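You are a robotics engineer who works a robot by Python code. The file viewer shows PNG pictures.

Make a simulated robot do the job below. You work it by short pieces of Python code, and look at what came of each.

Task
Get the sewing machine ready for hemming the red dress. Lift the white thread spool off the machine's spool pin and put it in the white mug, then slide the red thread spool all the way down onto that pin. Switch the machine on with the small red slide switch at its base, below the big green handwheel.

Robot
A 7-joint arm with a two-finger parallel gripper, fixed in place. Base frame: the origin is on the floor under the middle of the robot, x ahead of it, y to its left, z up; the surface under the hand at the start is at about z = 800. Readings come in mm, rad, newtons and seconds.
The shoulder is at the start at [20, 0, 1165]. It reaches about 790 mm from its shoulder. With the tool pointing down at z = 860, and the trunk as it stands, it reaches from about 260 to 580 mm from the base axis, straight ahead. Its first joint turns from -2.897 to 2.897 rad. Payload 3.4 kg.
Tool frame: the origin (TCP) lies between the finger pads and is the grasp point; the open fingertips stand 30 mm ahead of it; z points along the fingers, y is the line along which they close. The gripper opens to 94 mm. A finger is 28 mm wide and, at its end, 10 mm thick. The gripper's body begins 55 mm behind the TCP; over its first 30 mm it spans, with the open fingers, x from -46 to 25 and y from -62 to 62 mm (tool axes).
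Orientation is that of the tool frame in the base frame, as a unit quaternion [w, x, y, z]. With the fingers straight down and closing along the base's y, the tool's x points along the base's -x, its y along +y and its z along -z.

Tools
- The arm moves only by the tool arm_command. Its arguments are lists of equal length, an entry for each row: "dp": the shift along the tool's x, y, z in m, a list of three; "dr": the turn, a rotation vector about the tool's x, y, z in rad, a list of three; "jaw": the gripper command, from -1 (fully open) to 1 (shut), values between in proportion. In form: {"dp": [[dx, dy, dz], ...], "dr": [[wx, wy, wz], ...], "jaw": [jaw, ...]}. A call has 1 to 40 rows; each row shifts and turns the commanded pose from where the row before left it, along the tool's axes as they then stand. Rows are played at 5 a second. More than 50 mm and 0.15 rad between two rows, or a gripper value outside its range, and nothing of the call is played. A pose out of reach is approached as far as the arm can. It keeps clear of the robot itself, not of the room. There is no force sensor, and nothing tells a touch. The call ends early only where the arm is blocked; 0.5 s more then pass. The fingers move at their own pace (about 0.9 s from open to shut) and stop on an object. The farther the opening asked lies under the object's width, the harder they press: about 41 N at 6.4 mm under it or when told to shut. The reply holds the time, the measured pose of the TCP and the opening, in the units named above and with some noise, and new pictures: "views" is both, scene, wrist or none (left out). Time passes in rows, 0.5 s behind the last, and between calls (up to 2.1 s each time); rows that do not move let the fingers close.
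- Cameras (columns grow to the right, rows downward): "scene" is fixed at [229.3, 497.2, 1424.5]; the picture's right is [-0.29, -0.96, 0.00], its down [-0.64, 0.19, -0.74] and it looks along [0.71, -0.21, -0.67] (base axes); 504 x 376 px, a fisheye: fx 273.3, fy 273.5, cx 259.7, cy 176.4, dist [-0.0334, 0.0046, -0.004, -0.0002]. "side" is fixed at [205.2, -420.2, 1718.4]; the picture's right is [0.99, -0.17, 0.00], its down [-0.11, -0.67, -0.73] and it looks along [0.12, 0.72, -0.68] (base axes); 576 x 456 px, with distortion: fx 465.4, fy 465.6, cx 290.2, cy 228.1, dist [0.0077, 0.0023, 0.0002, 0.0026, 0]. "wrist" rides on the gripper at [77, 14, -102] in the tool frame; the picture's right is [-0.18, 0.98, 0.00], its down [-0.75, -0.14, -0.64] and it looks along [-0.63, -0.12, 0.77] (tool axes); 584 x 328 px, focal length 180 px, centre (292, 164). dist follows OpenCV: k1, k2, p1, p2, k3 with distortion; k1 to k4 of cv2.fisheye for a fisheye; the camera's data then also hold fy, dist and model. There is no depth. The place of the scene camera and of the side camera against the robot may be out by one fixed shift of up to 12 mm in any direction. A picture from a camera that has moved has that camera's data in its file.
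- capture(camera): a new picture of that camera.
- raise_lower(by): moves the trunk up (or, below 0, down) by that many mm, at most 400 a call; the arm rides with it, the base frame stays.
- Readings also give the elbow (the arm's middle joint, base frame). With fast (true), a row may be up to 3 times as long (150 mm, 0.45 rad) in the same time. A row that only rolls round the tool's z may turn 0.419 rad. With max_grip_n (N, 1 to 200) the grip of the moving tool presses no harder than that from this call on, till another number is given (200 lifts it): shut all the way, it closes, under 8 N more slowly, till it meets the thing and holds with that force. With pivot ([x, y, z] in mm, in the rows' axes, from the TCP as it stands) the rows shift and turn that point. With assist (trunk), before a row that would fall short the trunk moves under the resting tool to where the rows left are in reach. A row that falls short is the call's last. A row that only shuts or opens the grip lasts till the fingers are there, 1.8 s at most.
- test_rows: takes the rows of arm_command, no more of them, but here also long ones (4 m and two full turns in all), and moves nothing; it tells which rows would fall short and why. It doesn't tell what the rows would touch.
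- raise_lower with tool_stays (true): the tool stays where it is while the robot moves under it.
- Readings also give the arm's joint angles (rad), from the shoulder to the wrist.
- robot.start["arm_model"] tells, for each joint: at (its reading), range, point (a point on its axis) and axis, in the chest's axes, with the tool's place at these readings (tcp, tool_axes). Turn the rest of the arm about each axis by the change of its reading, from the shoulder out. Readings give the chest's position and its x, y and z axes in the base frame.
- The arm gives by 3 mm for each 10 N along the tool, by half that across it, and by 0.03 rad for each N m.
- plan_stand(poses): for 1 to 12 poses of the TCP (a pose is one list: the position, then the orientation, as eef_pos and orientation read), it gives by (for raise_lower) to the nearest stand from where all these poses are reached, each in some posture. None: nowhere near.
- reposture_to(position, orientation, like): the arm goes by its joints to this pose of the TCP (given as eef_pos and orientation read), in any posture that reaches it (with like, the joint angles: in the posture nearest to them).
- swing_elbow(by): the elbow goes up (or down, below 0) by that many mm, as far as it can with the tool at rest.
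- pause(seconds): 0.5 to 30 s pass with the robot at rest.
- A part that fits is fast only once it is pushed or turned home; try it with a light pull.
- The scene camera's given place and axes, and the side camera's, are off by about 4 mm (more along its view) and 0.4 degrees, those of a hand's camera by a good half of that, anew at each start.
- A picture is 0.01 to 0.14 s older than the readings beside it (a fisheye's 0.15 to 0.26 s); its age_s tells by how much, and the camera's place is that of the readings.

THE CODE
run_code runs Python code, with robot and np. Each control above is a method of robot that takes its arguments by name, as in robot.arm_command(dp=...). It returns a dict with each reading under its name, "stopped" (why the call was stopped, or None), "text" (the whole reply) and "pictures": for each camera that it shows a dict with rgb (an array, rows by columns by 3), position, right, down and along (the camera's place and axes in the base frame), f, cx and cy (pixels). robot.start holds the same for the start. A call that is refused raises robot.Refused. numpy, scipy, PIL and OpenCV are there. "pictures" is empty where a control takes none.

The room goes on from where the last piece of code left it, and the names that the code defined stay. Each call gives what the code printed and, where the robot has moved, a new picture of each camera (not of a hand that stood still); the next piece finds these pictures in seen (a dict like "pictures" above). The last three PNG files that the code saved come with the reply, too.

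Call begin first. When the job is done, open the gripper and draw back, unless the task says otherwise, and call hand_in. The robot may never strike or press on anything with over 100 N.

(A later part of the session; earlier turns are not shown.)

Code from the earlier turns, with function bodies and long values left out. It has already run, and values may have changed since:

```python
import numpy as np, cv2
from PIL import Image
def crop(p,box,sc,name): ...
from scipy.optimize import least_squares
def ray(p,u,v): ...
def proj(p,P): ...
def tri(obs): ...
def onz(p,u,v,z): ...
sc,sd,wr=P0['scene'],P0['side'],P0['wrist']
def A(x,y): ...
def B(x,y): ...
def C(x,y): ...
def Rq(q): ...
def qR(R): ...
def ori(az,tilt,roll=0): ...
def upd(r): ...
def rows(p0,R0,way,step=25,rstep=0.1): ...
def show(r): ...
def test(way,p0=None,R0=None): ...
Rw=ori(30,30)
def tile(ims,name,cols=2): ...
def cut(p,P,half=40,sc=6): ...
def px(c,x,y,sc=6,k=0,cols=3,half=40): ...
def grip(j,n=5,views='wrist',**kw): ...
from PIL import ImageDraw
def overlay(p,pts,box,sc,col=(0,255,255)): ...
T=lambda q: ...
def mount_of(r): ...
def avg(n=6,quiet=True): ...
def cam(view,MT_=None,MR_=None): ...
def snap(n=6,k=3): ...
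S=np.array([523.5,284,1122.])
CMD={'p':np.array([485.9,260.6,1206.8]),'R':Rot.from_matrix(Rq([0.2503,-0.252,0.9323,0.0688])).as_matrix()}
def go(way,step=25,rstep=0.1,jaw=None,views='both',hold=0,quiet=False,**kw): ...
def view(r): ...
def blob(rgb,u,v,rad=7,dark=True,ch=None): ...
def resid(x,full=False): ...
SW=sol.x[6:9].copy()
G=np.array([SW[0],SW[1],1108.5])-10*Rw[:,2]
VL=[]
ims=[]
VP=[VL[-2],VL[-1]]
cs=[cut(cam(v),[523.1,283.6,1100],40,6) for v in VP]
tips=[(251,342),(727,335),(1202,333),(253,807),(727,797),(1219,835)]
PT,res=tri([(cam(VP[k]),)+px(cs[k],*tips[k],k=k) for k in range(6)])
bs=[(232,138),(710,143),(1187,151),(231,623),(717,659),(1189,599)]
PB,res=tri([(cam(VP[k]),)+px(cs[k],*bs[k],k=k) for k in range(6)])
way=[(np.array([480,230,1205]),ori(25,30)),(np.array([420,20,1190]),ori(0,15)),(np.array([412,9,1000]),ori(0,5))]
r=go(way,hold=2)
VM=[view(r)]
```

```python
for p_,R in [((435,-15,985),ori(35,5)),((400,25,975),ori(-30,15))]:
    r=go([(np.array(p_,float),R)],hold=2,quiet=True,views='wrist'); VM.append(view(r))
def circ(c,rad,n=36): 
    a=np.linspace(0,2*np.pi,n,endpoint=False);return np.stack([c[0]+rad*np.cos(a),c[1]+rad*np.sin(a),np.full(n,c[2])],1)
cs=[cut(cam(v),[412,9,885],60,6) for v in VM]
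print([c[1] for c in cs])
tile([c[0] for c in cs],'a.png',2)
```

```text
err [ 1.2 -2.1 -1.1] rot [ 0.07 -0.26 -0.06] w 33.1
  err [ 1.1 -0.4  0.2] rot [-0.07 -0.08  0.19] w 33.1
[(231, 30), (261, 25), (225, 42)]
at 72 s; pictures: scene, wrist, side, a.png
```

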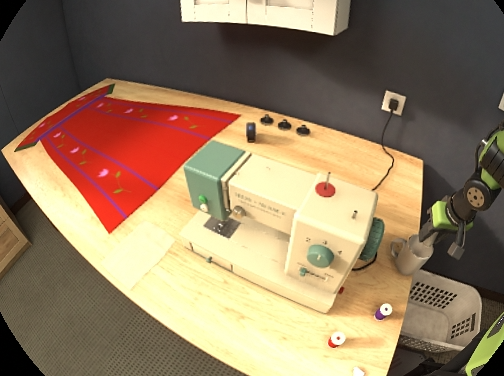

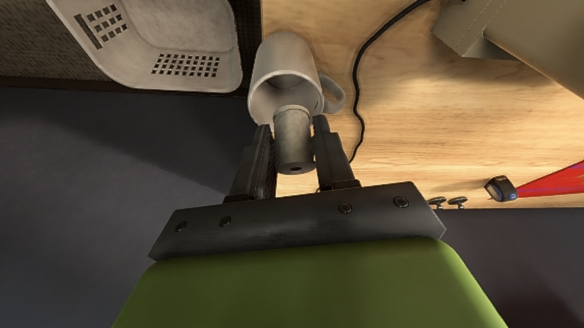

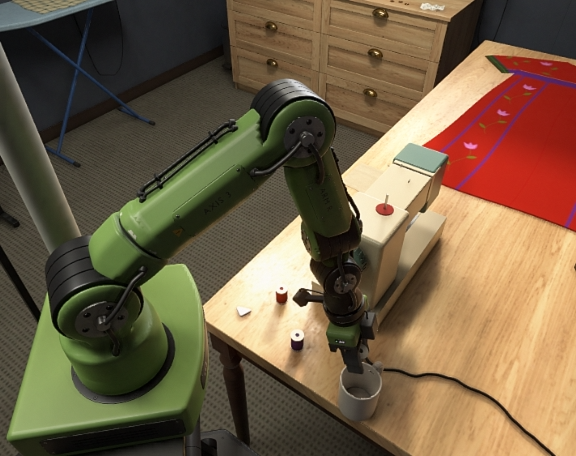

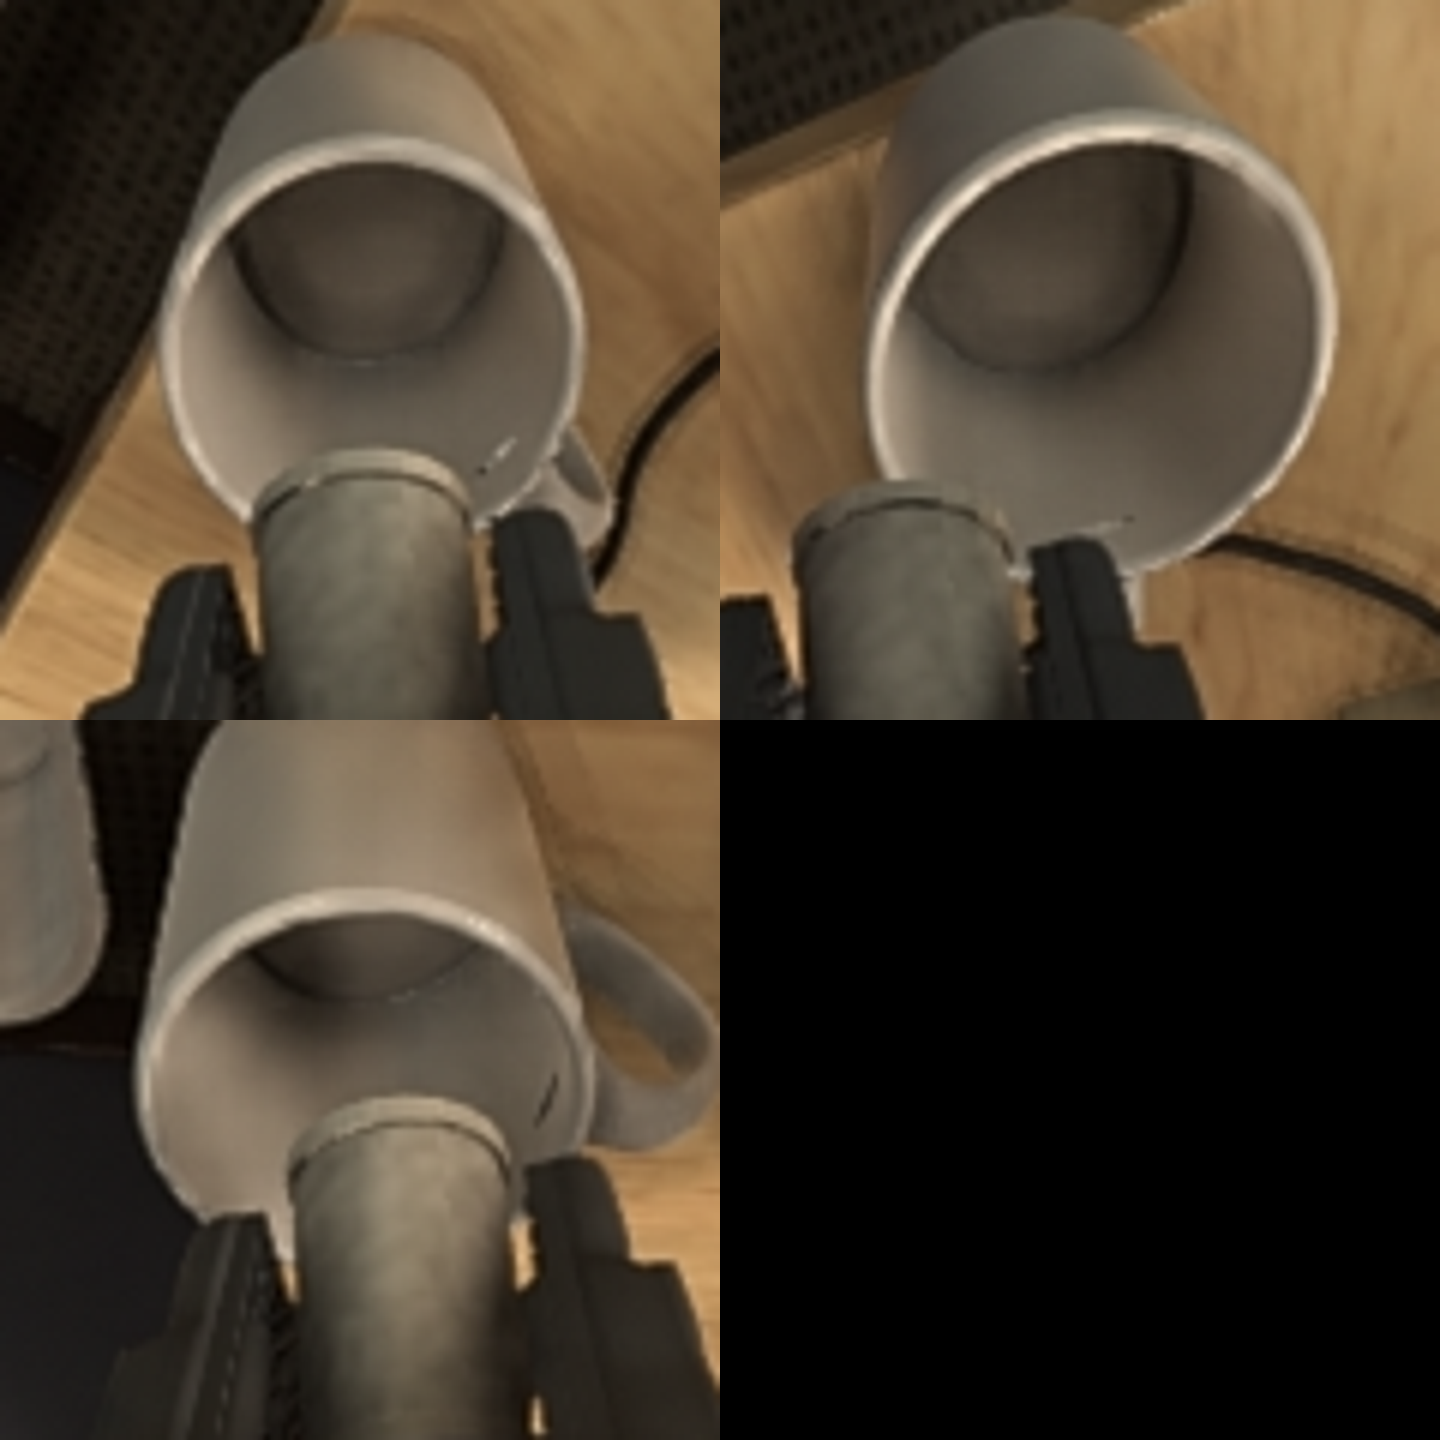

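```python
def fitcirc(obs,x0):
    def f(x):
        o_=[]
        for p,u,v in obs:
            o,d=ray(p,u,v);q=o+d*(x[2]-o[2])/d[2];o_.append(np.hypot(q[0]-x[0],q[1]-x[1])-x[3])
        return o_
    so=least_squares(f,x0);return so.x.round(1),np.round(so.fun,1)
rim={0:[(170,340),(205,240),(280,175),(380,148),(480,182),(550,260),(577,340),(555,445),(510,503),(190,440),(235,510)],
1:[(877,390),(900,280),(970,185),(1110,128),(1230,160),(1310,260),(1326,330),(1295,450),(1210,537),(885,460)],
2:[(145,1085),(180,990),(260,922),(370,900),(490,928),(565,1000),(588,1080),(160,1160),(200,1218)]}
ob=[(cam(VM[k]),)+px(cs[k],x,y,k=k,cols=2,half=60) for k in rim for x,y in rim[k]]
print(fitcirc(ob,[412,9,890,37]))
fl={0:[(235,250),(270,325),(365,362),(455,330),(500,245)],1:[(915,310),(1020,372),(1130,330),(1185,230),(1185,170)],2:[(255,955),(340,998),(420,992),(480,950)]}
ob=[(cam(VM[k]),)+px(cs[k],x,y,k=k,cols=2,half=60) for k in fl for x,y in fl[k]]
print(fitcirc(ob,[412,9,806,32]))
# finger outline in tool frame from Vg crop (220,70) x6
c0=cam(dict(p=np.zeros(3),R=np.eye(3),rgb=None))
def tx(x,y,xx=14,box=(220,70),sc=6):
    o,d=ray(c0,box[0]+(x+.5)/sc-.5,box[1]+(y+.5)/sc-.5);return (o+d*(xx-o[0])/d[0]).round(1)
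for nm,q in dict(Ltipin=(292,327),Ltipout=(222,350),Lstep1=(200,450),Lstep2=(157,465),Lmid=(110,610),Lbase=(58,745),Lblock=(20,765),Rtipin=(558,275),Rtipout=(640,290),Rstep1=(660,372),Rstep2=(705,378),Rbase=(808,650),Rblock=(835,660)).items(): print(nm,tx(*q))
```

```text
(array([411.9,  10.3, 895.5,  37.9]), array([-0.6, -0.2, -0.1,  0.6, -0. , -0.4,  0.2,  0. , -0.3, -1.2,  0.1,
       -0.5, -0.2,  0.4,  0.2, -0.6, -0.9, -0.1,  0.3, -0.5,  0.4,  0.2,
       -0.1,  0.3,  0.1,  0.5,  0.4,  0.3,  0.6,  1.4]))
(array([413. ,  10.4, 805.7,  33.2]), array([-0.3,  0.5, -0.9,  0.3,  0.3,  0. , -1.5, -1. ,  0.2,  0.4, -0.2,
       -0.3,  0.9,  1.7]))
Ltipin [ 14.  -17.7  29.2]
Ltipout [ 14.  -26.9  26.2]
Lstep1 [ 14.  -25.8   2.4]
Lstep2 [ 14.  -30.6   0.7]
Lmid [ 14.  -30.3 -23.9]
Lbase [ 14.  -30.8 -40.8]
Lblock [ 14.  -33.7 -42.5]
Rtipin [14.  17.9 30.7]
Rtipout [14.  27.3 22.6]
Rstep1 [14.  26.6  2.9]
Rstep2 [14.  31.   0.2]
Rbase [ 14.   31.  -41.2]
Rblock [ 14.   32.6 -42.6]
at 72 s; pictures: none, as the robot has not moved
```

```python
def topview(p,z,x0,x1,y0,y1,res=0.6):
    xs=np.arange(x1,x0,-res);ys=np.arange(y1,y0,-res)
    X,Y=np.meshgrid(xs,ys,indexing='ij');P=np.stack([X.ravel(),Y.ravel(),np.full(X.size,z)],1)
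    uv=proj(p,P).astype(np.float32).reshape(X.shape+(2,))
    im=Image.fromarray(cv2.remap(p['rgb'],uv[...,0],uv[...,1],cv2.INTER_CUBIC));d=ImageDraw.Draw(im)
    for x in range(int(np.ceil(x0/50))*50,int(x1),50):
        d.line((0,(x1-x)/res,im.width,(x1-x)/res),fill=(0,120,255));d.text((2,(x1-x)/res),'x%d'%x,fill=(0,255,255))
    for y in range(int(np.ceil(y0/50))*50,int(y1),50):
        d.line(((y1-y)/res,0,(y1-y)/res,im.height),fill=(0,120,255));d.text(((y1-y)/res+2,2),'y%d'%y,fill=(0,255,255))
    return im
topview(sd,800,150,750,-150,500).save('a.png')
```

```text
at 72 s; pictures: a.png
```

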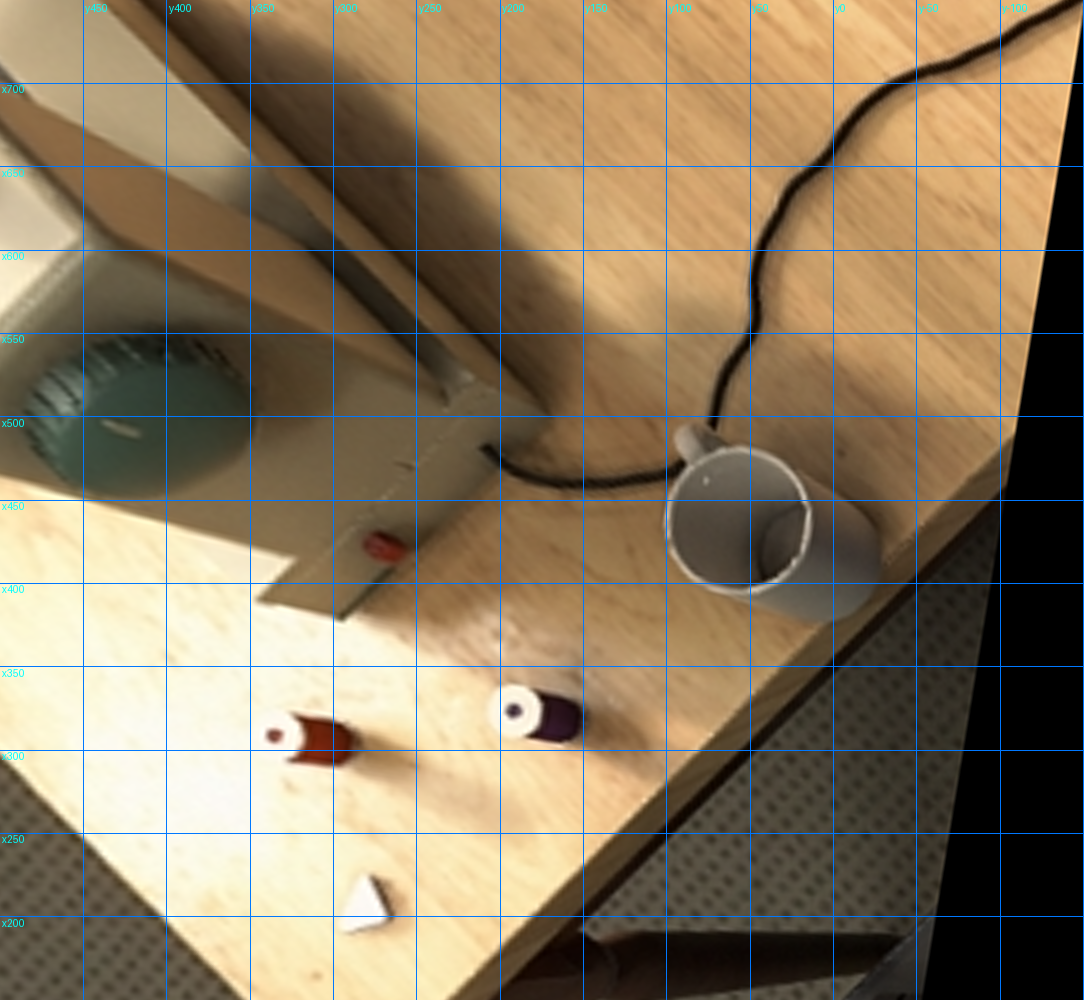

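```python
Rs=ori(25,30)
SD=np.array([538,-45,800.])
Gs=SD+np.array([0,0,29.5])-10*Rs[:,2]
way=[(np.array([470,-30,1000.]),ori(0,20)),(Gs+[0,0,150],Rs),(Gs+[0,0,25],Rs)]
test(way+[(Gs,Rs),(Gs+[0,0,60],Rs),(SD+[0,0,110],ori(25,0)),(SD+[0,0,60],ori(25,0))],CMD['p'],CMD['R'])
r=go(way[:2],quiet=True,hold=1); Va=view(r)
r=go(way[2:],step=15,hold=1); Vb=view(r)
```

```text
every row is in reach
  err [ 0.7 -1.  -1.3] rot [ 0.04 -0.03 -0.12] w 33.1
t 77.3 pos [533.9, -48.8, 862.8] q [0.254, -0.207, 0.943, 0.056] w 33.1 stopped None
  joints [0.171, 1.417, -0.187, 1.431, -0.475, -0.157, -0.555] elbow [339.6, -62.3, 1272.6] chest [2.7, 0.5, 1256.7]
  err [ 0.4 -1.7 -0.4] rot [ 0.09 -0.13 -0.23] w 33.1
at 77 s; pictures: scene, wrist, side
```

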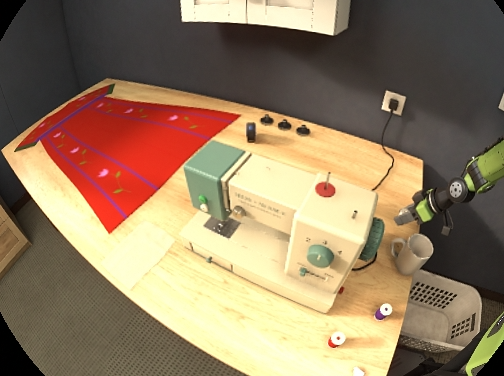

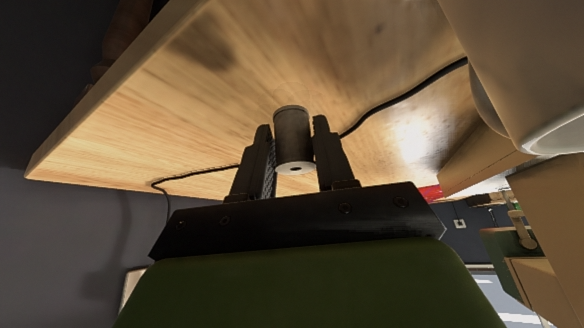

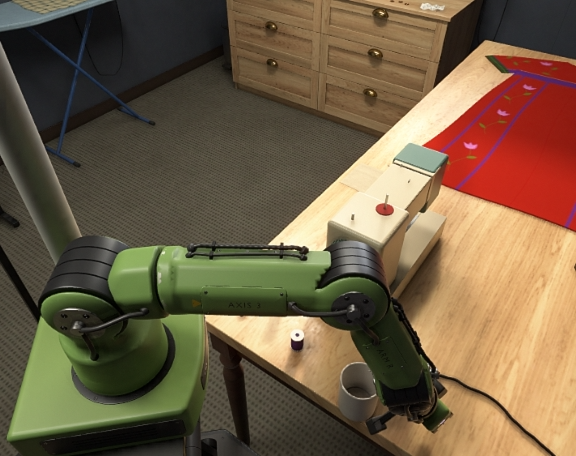

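```python
def plane(p,z,xs,ys):
    X,Y=np.meshgrid(xs,ys,indexing='ij');P=np.stack([X.ravel(),Y.ravel(),np.full(X.size,z)],1)
    uv=proj(p,P).astype(np.float32).reshape(X.shape+(2,))
    g=cv2.remap(p['rgb'].astype(np.float32).mean(2),uv[...,0],uv[...,1],cv2.INTER_CUBIC)
    g=np.log(g+5)
    return cv2.GaussianBlur(g,(0,0),1.2)-cv2.GaussianBlur(g,(0,0),6)
xs=np.arange(480,540,1.);ys=np.arange(-60,20,1.)
for z in range(792,809,1):
    a=plane(cam(Va),z,xs,ys);b=plane(cam(Vb),z,xs,ys)
    print(z,round(float(np.corrcoef(a.ravel(),b.ravel())[0,1]),3),end=' | ')
tile([topview(cam(Va),800,450,620,-130,90,0.35),topview(cam(Vb),800,450,620,-130,90,0.35)],'a.png')
```

```text
code22:6: RuntimeWarning: invalid value encountered in log
  g=np.log(g+5)
792 nan | 793 nan | 794 nan | 795 nan | 796 nan | 797 nan | 798 nan | 799 nan | 800 nan | 801 nan | 802 nan | 803 nan | 804 nan | 805 nan | 806 nan | 807 nan | 808 nan |
at 77 s; pictures: a.png
```

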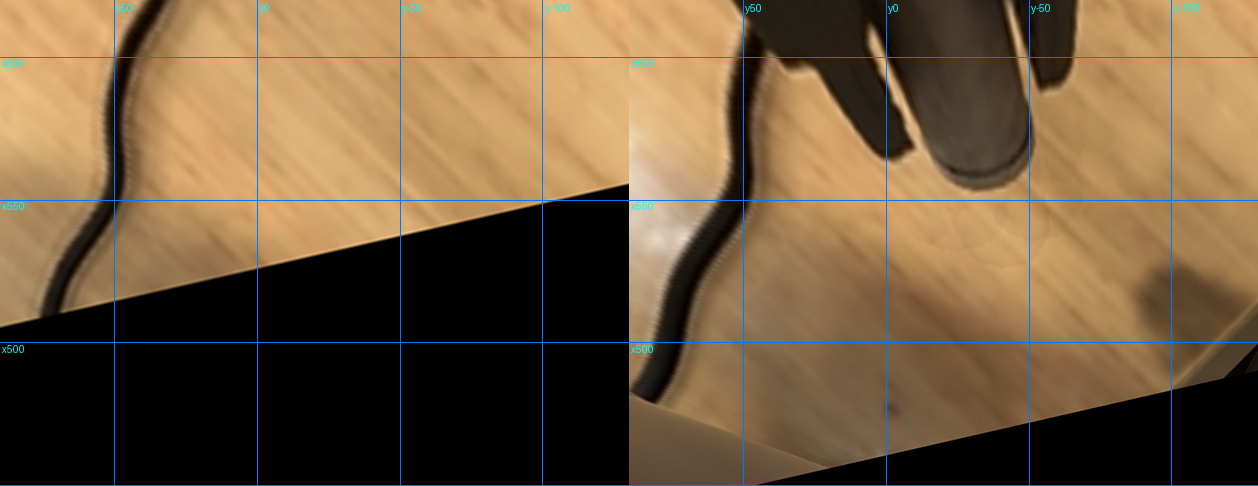

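```python
xs=np.arange(565,640,1.);ys=np.arange(-125,-75,1.)
for z in range(793,808,1):
    a=plane(cam(Va),z,xs,ys);b=plane(cam(Vb),z,xs,ys)
    print(z,round(float(np.corrcoef(a.ravel(),b.ravel())[0,1]),3),end=' | ')
r=go([(Gs+[0,0,4],Rs)],step=5,hold=1); Vc=view(r)
overlay(cam(Vc),[SD],(220,60,370,200),7).save('a.png')
```

```text
793 0.185 | 794 0.34 | 795 0.51 | 796 0.684 | 797 0.838 | 798 0.943 | 799 0.974 | 800 0.926 | 801 0.804 | 802 0.623 | 803 0.42 | 804 0.231 | 805 0.072 | 806 -0.01 | 807 -0.027 | t 78.8 pos [534.6, -48.1, 841.7] q [0.254, -0.211, 0.942, 0.057] w 33.1 stopped None
  joints [0.178, 1.482, -0.182, 1.365, -0.473, -0.155, -0.56] elbow [335.4, -63.0, 1251.1] chest [2.6, 0.5, 1256.7]
  err [ 1.1 -1.  -0.5] rot [ 0.09 -0.16  0.25] w 33.1
at 79 s; pictures: scene, wrist, side, a.png
```

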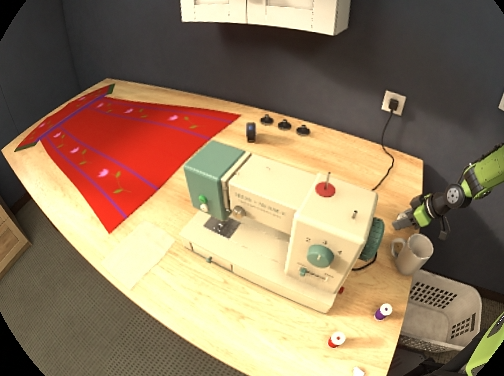

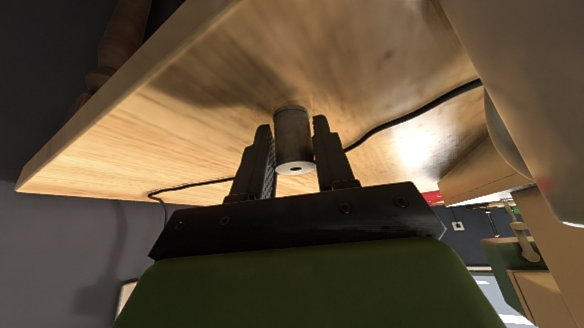

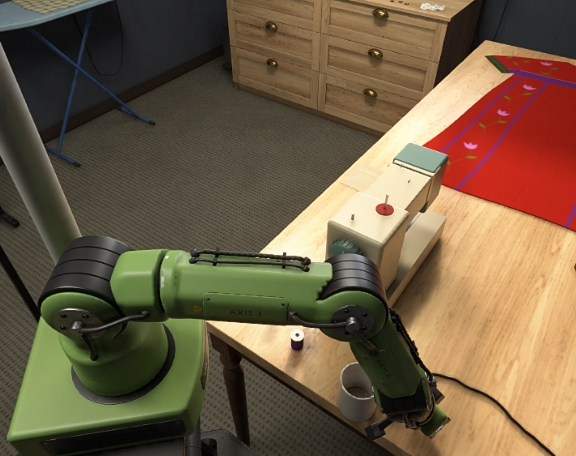

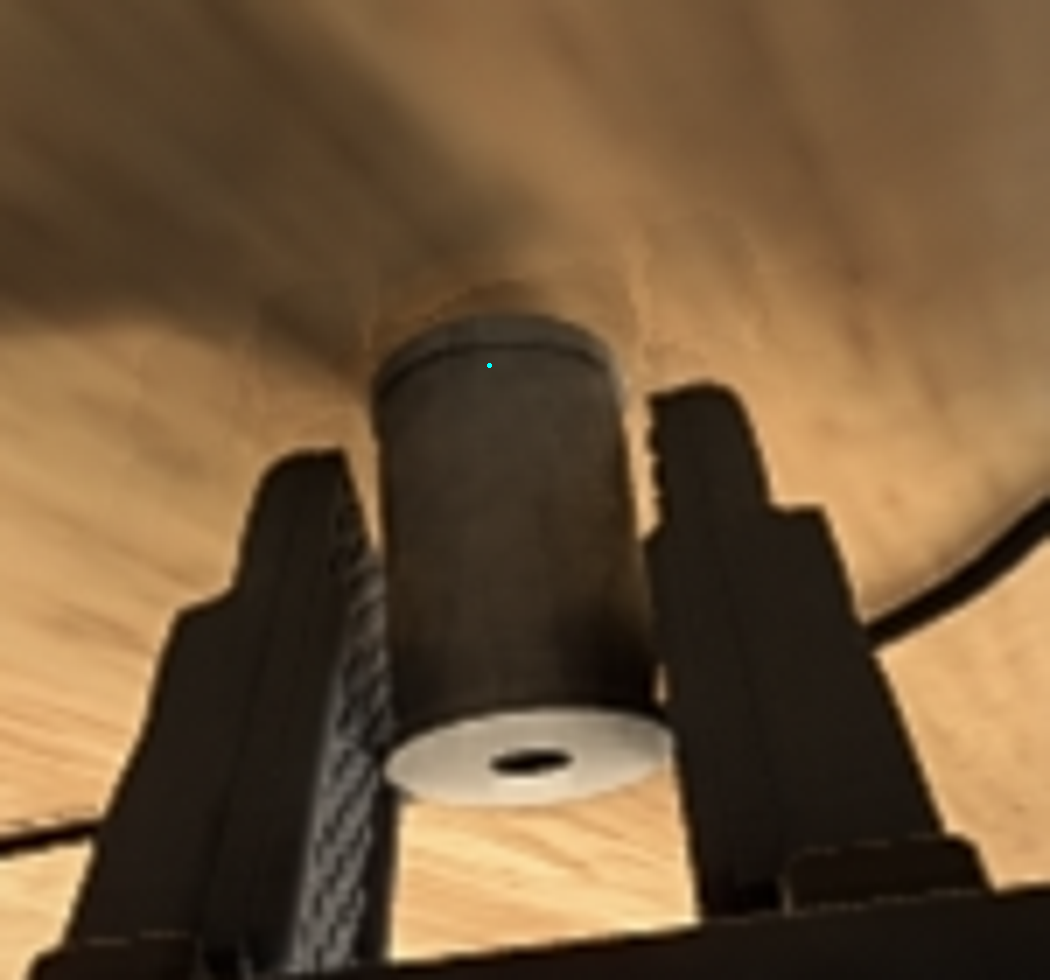

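```python
r=go([(Gs+[0,0,-0.7],Rs)],step=2,hold=2,quiet=True,views='none')
r=grip(-0.25,n=6); Vd=view(r)
Rv=ori(25,0)
r=go([(Gs+[0,0,70],Rs)],step=10,quiet=True,hold=1,views='wrist'); Ve=view(r)
r=go([(SD+[0,0,105],Rv)],hold=2); Vf=view(r)
cs=[cut(cam(v),SD+[0,0,25],40,6) for v in (Vd,Ve,Vf)]
tile([c[0] for c in cs],'a.png',3)
```

```text
err [ 1.2 -0.3 -0.1] rot [ 0.09 -0.16  0.25] w 33.1
t 81.6 pos [535.3, -48.4, 836.2] q [0.254, -0.211, 0.942, 0.057] w 59.2 stopped None
  joints [0.18, 1.497, -0.18, 1.347, -0.469, -0.154, -0.557] elbow [338.8, -64.9, 1244.1] chest [2.7, 0.5, 1256.7]
  err [-0.5 -1.6  1.7] rot [ 0.09 -0.16  0.25] w 59.2
t 85.3 pos [539.8, -44.6, 905.6] q [0.001, -0.216, 0.976, 0.0] w 59.2 stopped None
  joints [0.028, 1.391, -0.218, 1.028, -0.283, 0.702, -0.318] elbow [341.0, -18.6, 1280.2] chest [2.0, 2.6, 1255.1]
  err [1.8 0.4 0.6] rot [ 0.02 -0.11 -0.04] w 59.2
at 85 s; pictures: scene, wrist, side, a.png
```

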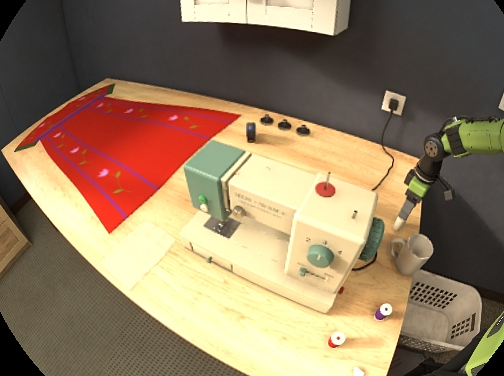

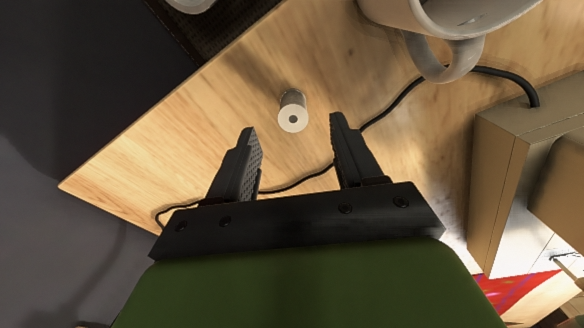

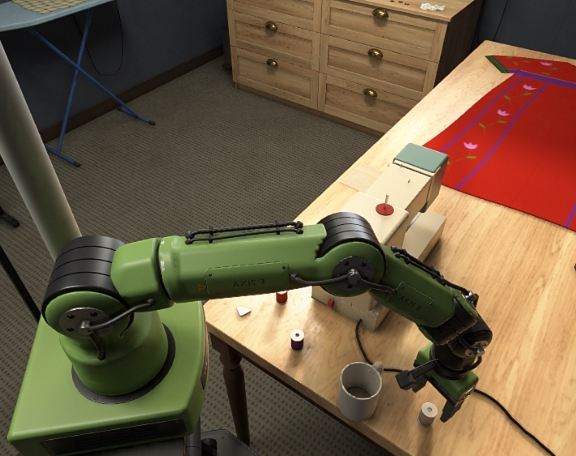

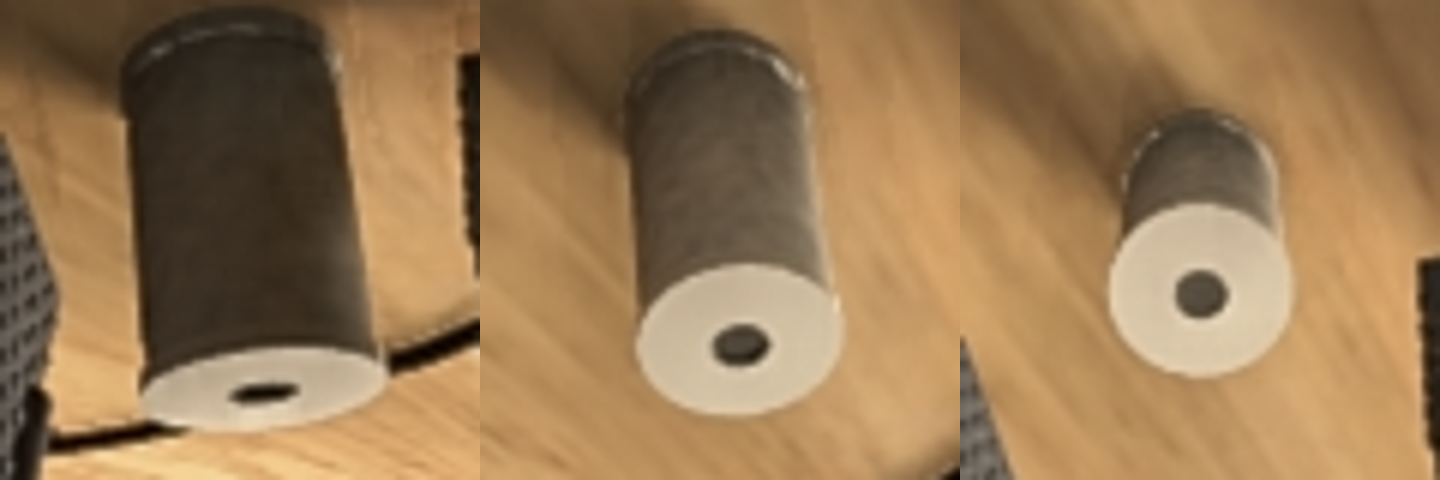

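```python
pts=[(264,392),(741,345),(1202,294)]
X,res=tri([(cam(v),)+px(cs[k],*pts[k],k=k) for k,v in enumerate((Vd,Ve,Vf))]);print(X,res)
G2=np.array([X[0],X[1],X[2]-12+30])
assert np.linalg.norm(X-[538,-45,843.7])<4
r=go([(G2,Rv)],step=8,hold=1,quiet=True,views='none')
r=grip(1.0,n=8,max_grip_n=15)
r=go([(G2+[0,0,20],Rv)],step=5,hold=1); v=view(r)
overlay(cam(v),[X+[0,0,20]],(220,60,370,200),7).save('a.png')
```

```text
[537.6 -44.7 845.1] [0.3, 0.3, 0.6]
  err [-0.4 -1.5 -1.4] rot [-0.04 -0.36 -0.04] w 59.2
t 91.1 pos [536.9, -46.3, 861.4] q [0.0, -0.216, 0.976, -0.001] w 28.9 stopped None
  joints [0.042, 1.524, -0.199, 0.895, -0.262, 0.705, -0.316] elbow [341.3, -21.0, 1237.7] chest [2.0, 2.5, 1255.1]
t 92.3 pos [537.5, -44.8, 881.4] q [0.001, -0.216, 0.976, -0.001] w 28.9 stopped None
  joints [0.035, 1.461, -0.208, 0.962, -0.269, 0.702, -0.316] elbow [344.6, -18.2, 1256.1] chest [1.9, 2.5, 1255.1]
  err [-0.1 -0.1 -1.7] rot [-0.09 -0.14 -0.04] w 28.9
at 92 s; pictures: scene, wrist, side, a.png
```

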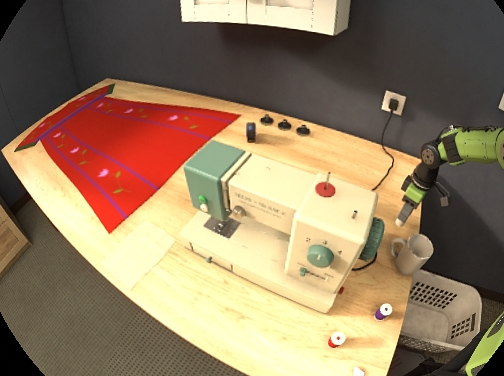

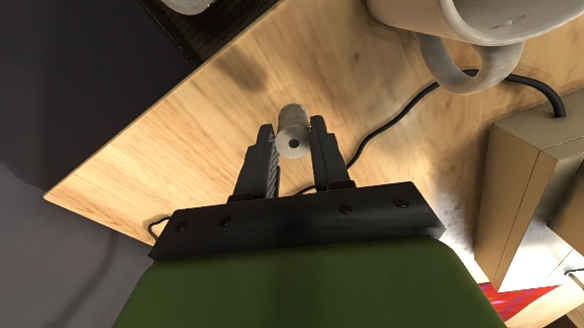

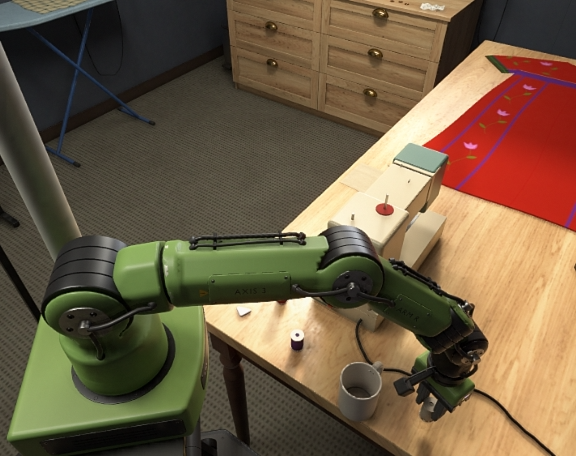

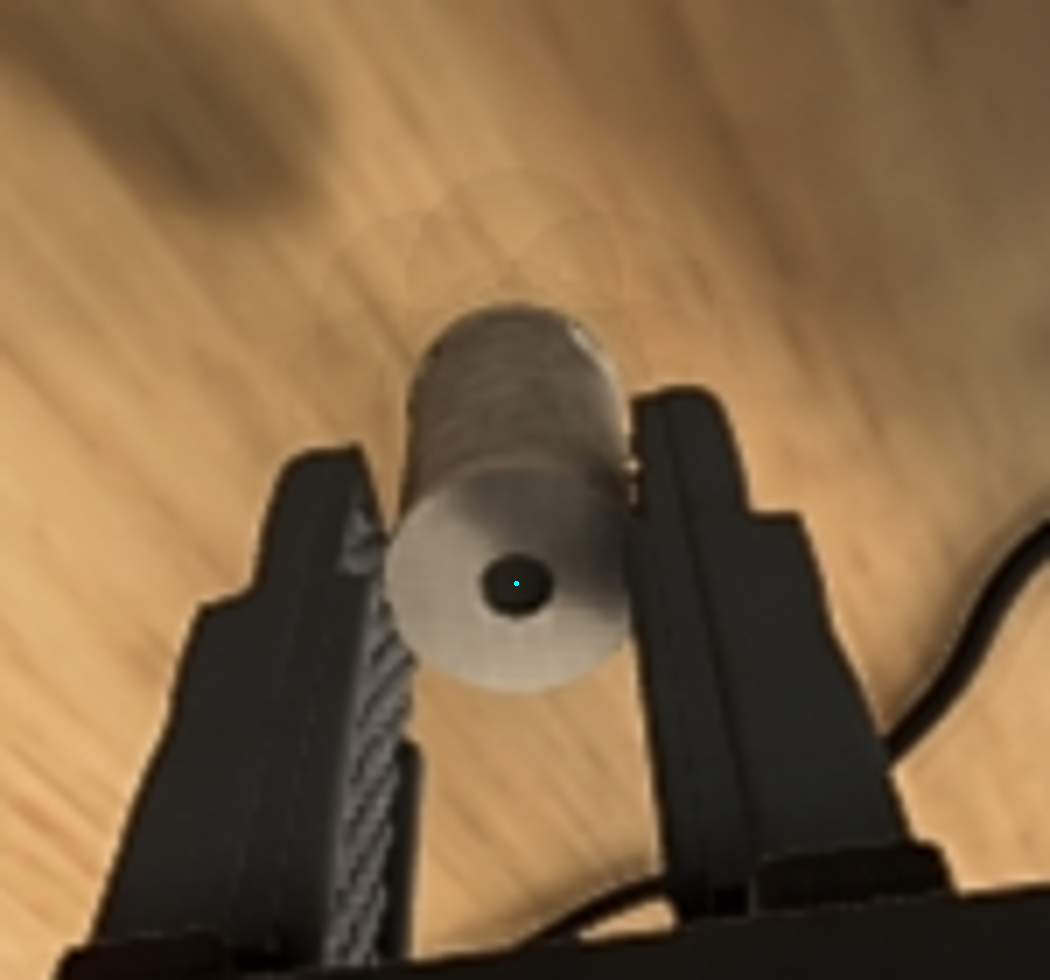

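```python
Rm=ori(5,0)
MG=np.array([412.2,10.3,895.5])
r=go([(np.array([G2[0],G2[1],985]),Rv),(np.array([MG[0],MG[1],985]),Rm)],step=20,quiet=True,views='none')
r=go([(np.array([MG[0],MG[1],945]),Rm)],step=8,hold=1); v=view(r)
overlay(cam(v),np.vstack([circ(MG,37.9),[MG]]),(210,40,380,200),6).save('a.png')
crop(r['pictures']['side'],(310,320,420,430),8,'b.png')
```

```text
err [ 0.2 -0.4 -0.7] rot [-0.12  0.22 -0.07] w 28.9
t 96.8 pos [413.5, 9.3, 945.1] q [0.002, -0.045, 0.999, 0.001] w 28.9 stopped None
  joints [-0.147, 1.04, -0.216, 1.862, -0.195, 0.239, -0.005] elbow [311.4, 38.5, 1386.5] chest [2.7, 0.3, 1253.7]
  err [ 1.3 -1.   0.1] rot [ 0.12 -0.22  0.16] w 28.9
Traceback (most recent call last):
  File "code26", line 7, in <module>
    crop(r['pictures']['side'],(310,320,420,430),8,'b.png')
         ~~~~~~~~~~~~~^^^^^^^^
KeyError: 'side'
at 97 s; pictures: scene, wrist, side, a.png
```

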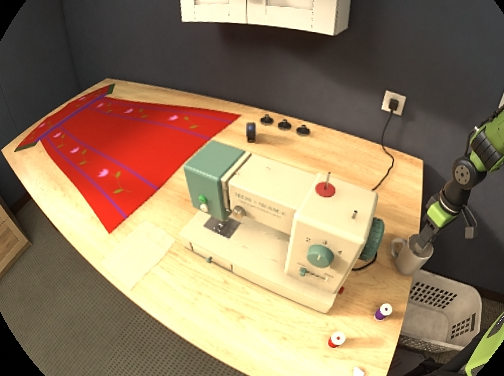

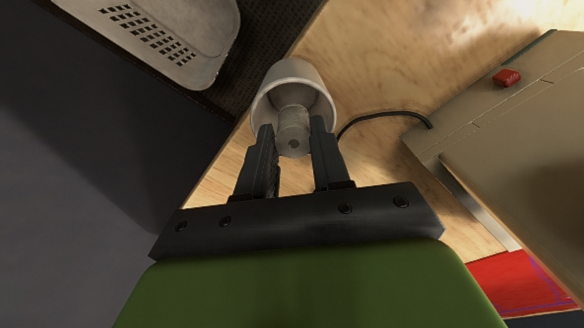

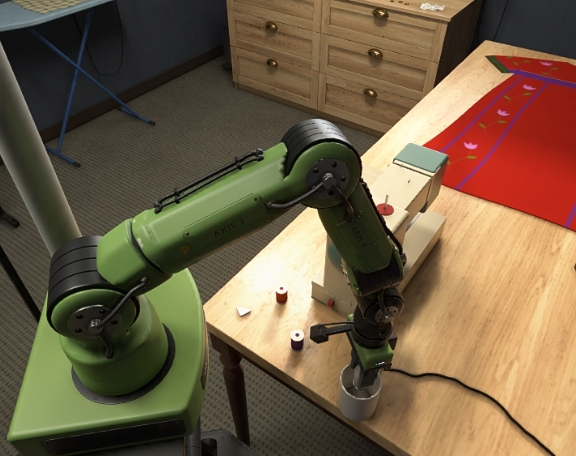

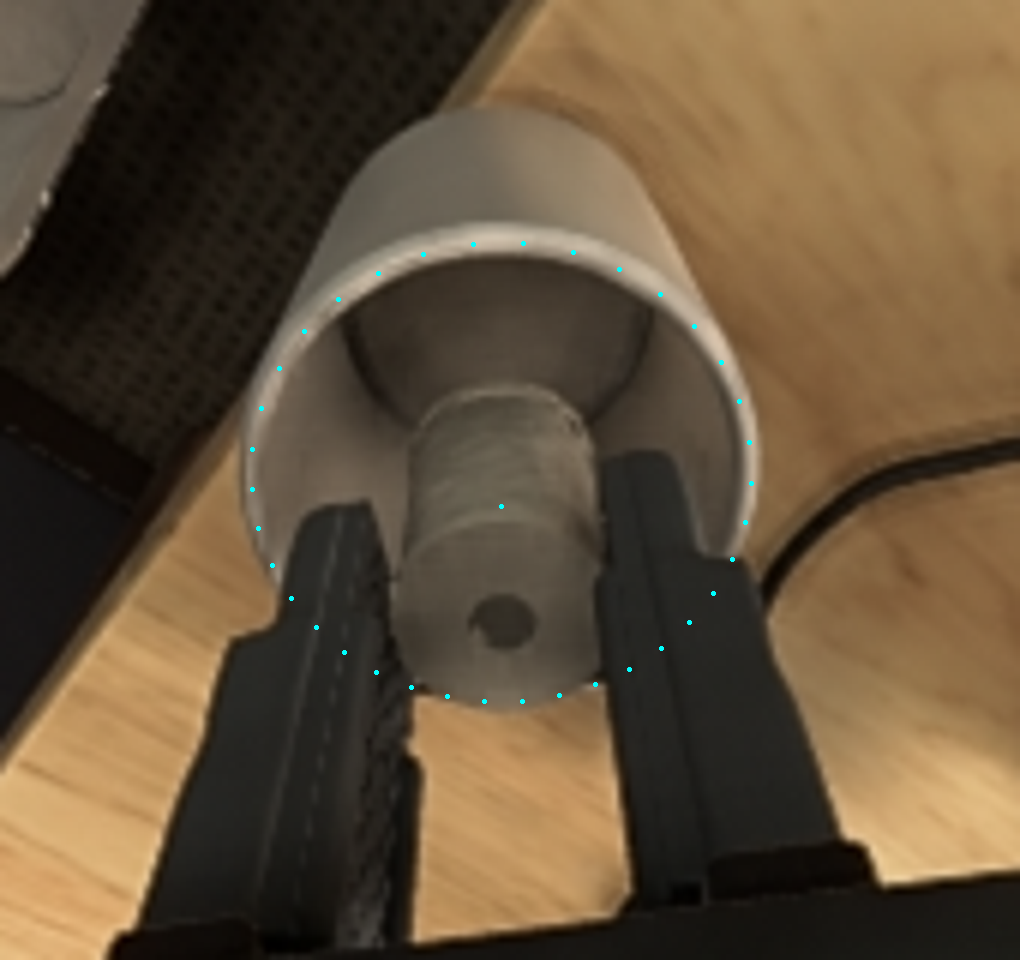

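```python
r=go([(np.array([MG[0]-0.4,MG[1]+0.3,900]),Rm)],step=5,hold=2); v=view(r)
overlay(cam(v),np.vstack([circ(MG,37.9),[MG]]),(210,60,380,230),6).save('a.png')
```

```text
t 99.2 pos [413.8, 10.2, 899.9] q [0.002, -0.045, 0.999, 0.001] w 28.9 stopped None
  joints [-0.136, 1.171, -0.199, 1.794, -0.188, 0.175, 0.003] elbow [328.7, 33.9, 1348.8] chest [2.6, 0.3, 1253.7]
  err [ 2.  -0.4 -0.1] rot [ 0.12 -0.22  0.16] w 28.9
at 99 s; pictures: scene, wrist, side, a.png
```

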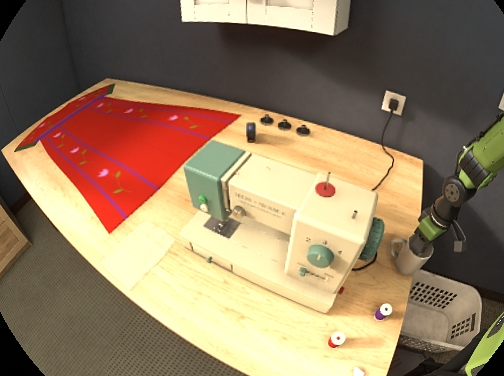

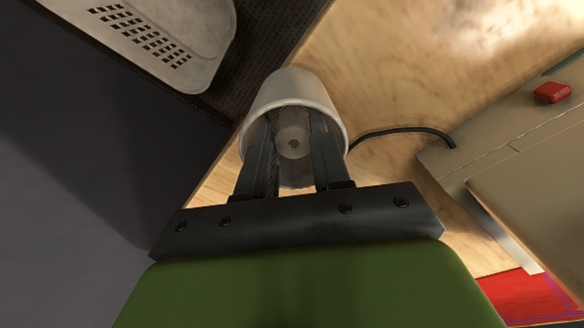

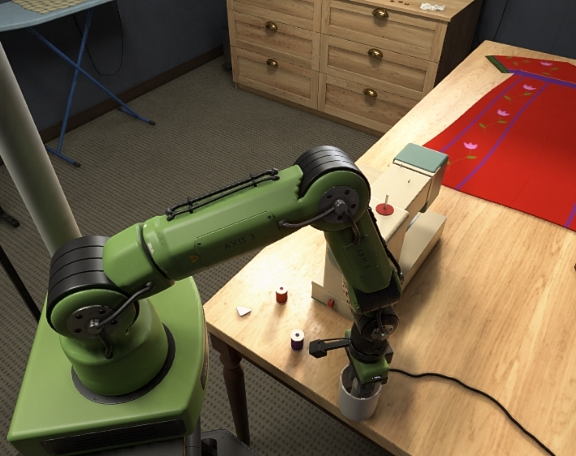

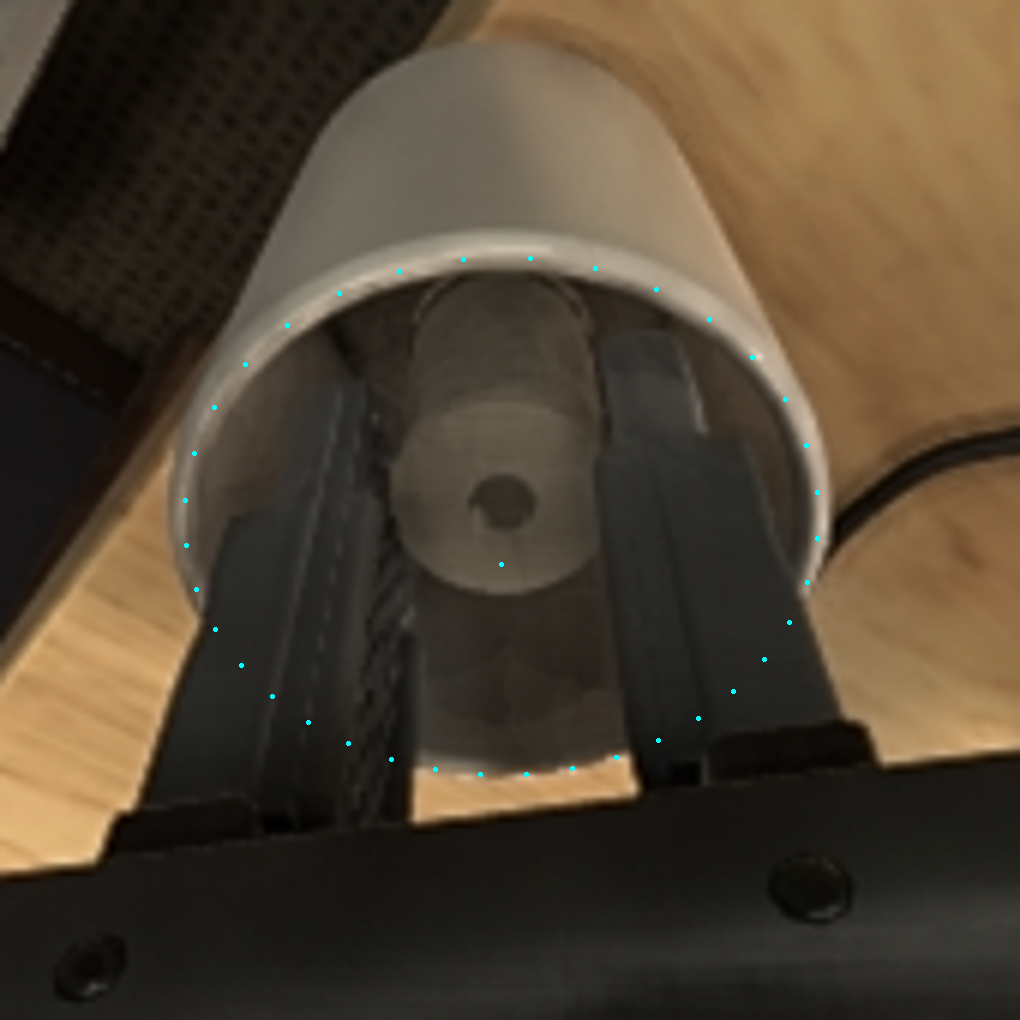

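```python
r=grip(0.234,n=6)
r=go([(np.array([MG[0]-0.4,MG[1]+0.3,960]),Rm)],step=6,quiet=True,views='none')
r=go([(np.array([MG[0]+35,MG[1]-10,1000]),ori(5,0))],hold=2,jaw=-0.3); v=view(r)
overlay(cam(v),np.vstack([circ(MG,37.9),[MG]]),(220,0,400,150),6).save('a.png')
sdp=robot.capture(camera='side')['pictures']['side'];crop(sdp,(310,330,420,430),8,'b.png')
```

```text
t 101.0 pos [413.5, 10.2, 899.7] q [0.002, -0.045, 0.999, 0.001] w 35.9 stopped None
  joints [-0.136, 1.171, -0.199, 1.794, -0.188, 0.176, 0.005] elbow [329.7, 33.9, 1349.6] chest [2.6, 0.3, 1253.7]
  err [ 0.8 -1.4 -0.5] rot [ 0.12 -0.22  0.16] w 35.9
t 104.5 pos [448.1, -0.4, 1000.8] q [0.001, -0.045, 0.999, 0.0] w 60.9 stopped None
  joints [-0.117, 0.942, -0.223, 1.74, -0.202, 0.459, -0.012] elbow [299.3, 26.6, 1419.2] chest [2.6, 0.2, 1253.7]
  err [ 0.9 -0.7  0.8] rot [ 0.   -0.11  0.16] w 60.9
at 105 s; pictures: scene, wrist, side, a.png, b.png
```

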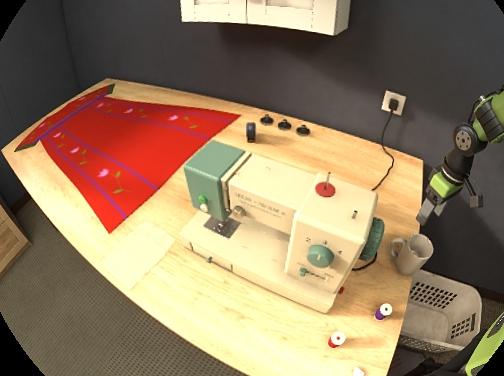

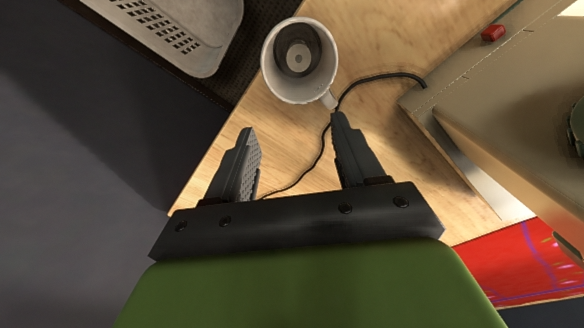

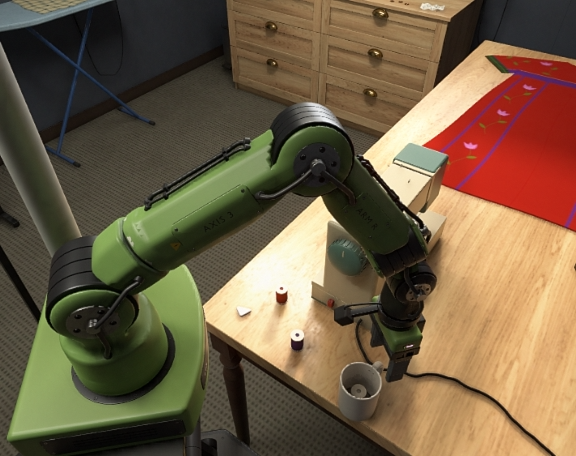

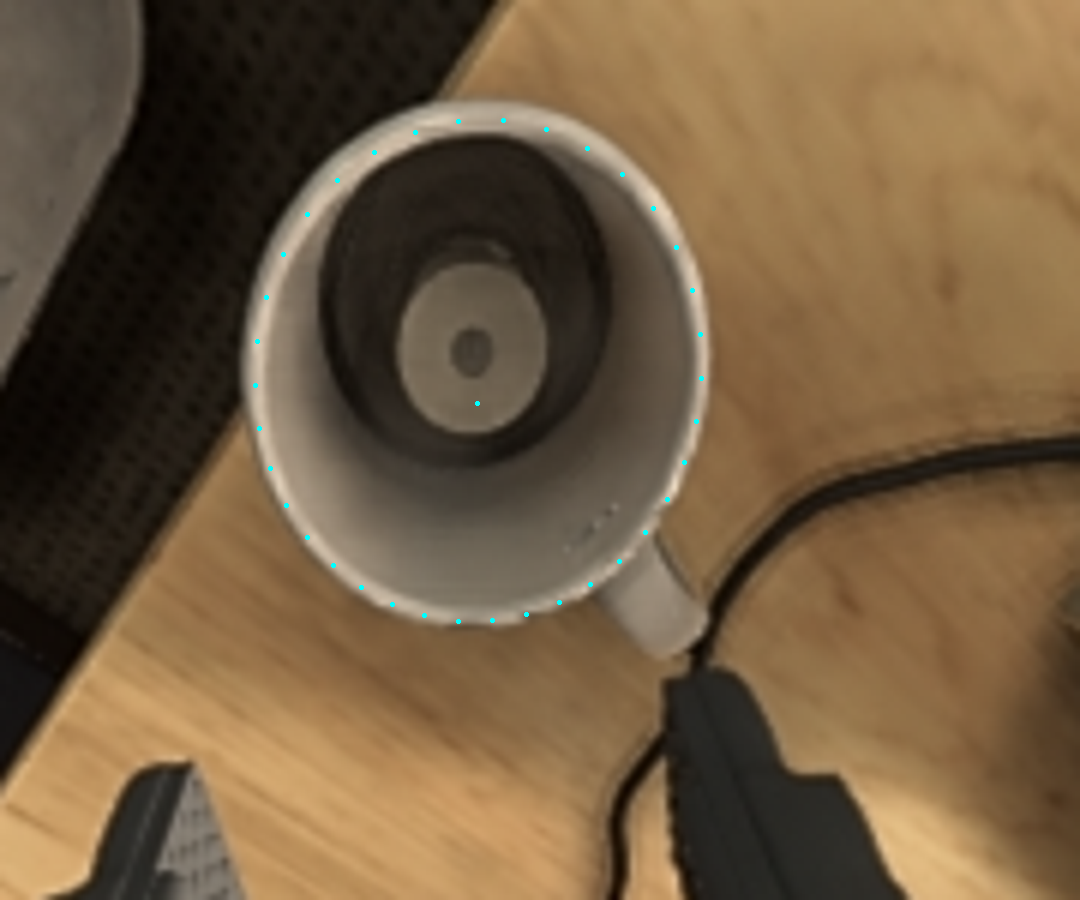

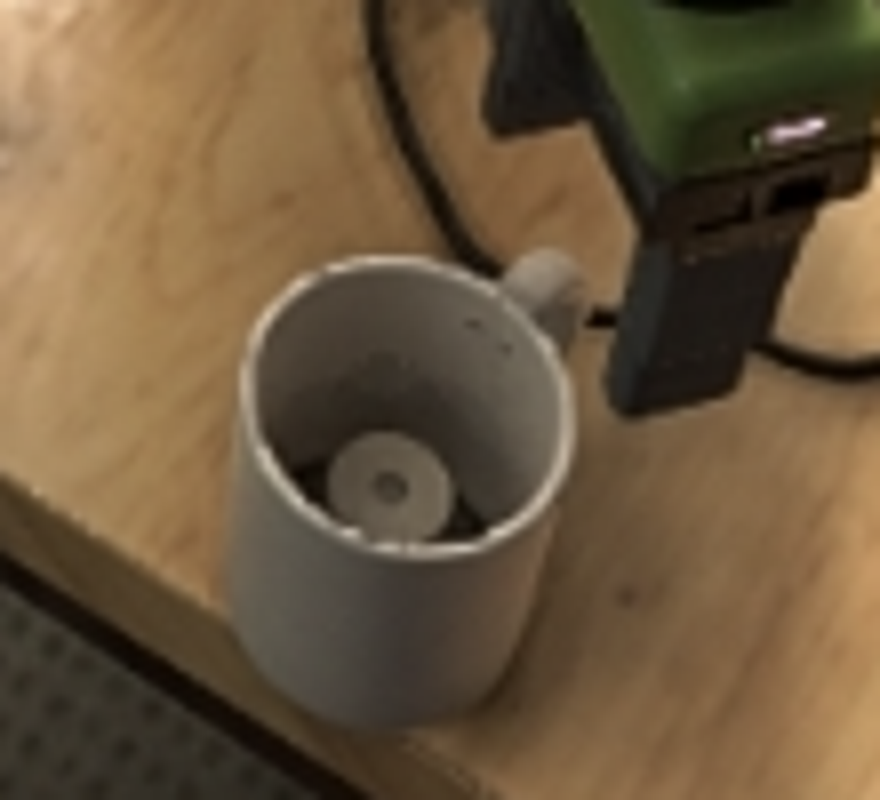

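```python
SR=np.array([302,300,841.])
way=[(np.array([340,30,1010.]),ori(10,5)),(np.array([280,170,1000.]),ori(35,15)),(SR+[-5,-5,90],ori(45,20))]
planR=[(ori(45,30),(-5,-5,60)),(ori(85,30),(0,-5,62)),(ori(10,30),(-8,0,62)),(ori(45,8),(0,0,62))]
test(way+[(SR+np.array(o),R) for R,o in planR],CMD['p'],CMD['R'])
r=go(way,hold=2);VR=[view(r)]
```

```text
every row is in reach
t 108.7 pos [299.1, 294.5, 929.8] q [0.159, -0.377, 0.91, 0.066] w 60.9 stopped None
  joints [-0.838, 1.066, -0.023, 2.075, -0.005, -0.347, 0.045] elbow [220.8, 222.3, 1381.7] chest [2.1, 3.0, 1256.0]
  err [ 2.1 -0.5 -1.2] rot [-0.11  0.13  0.01] w 60.9
at 109 s; pictures: scene, wrist, side
```

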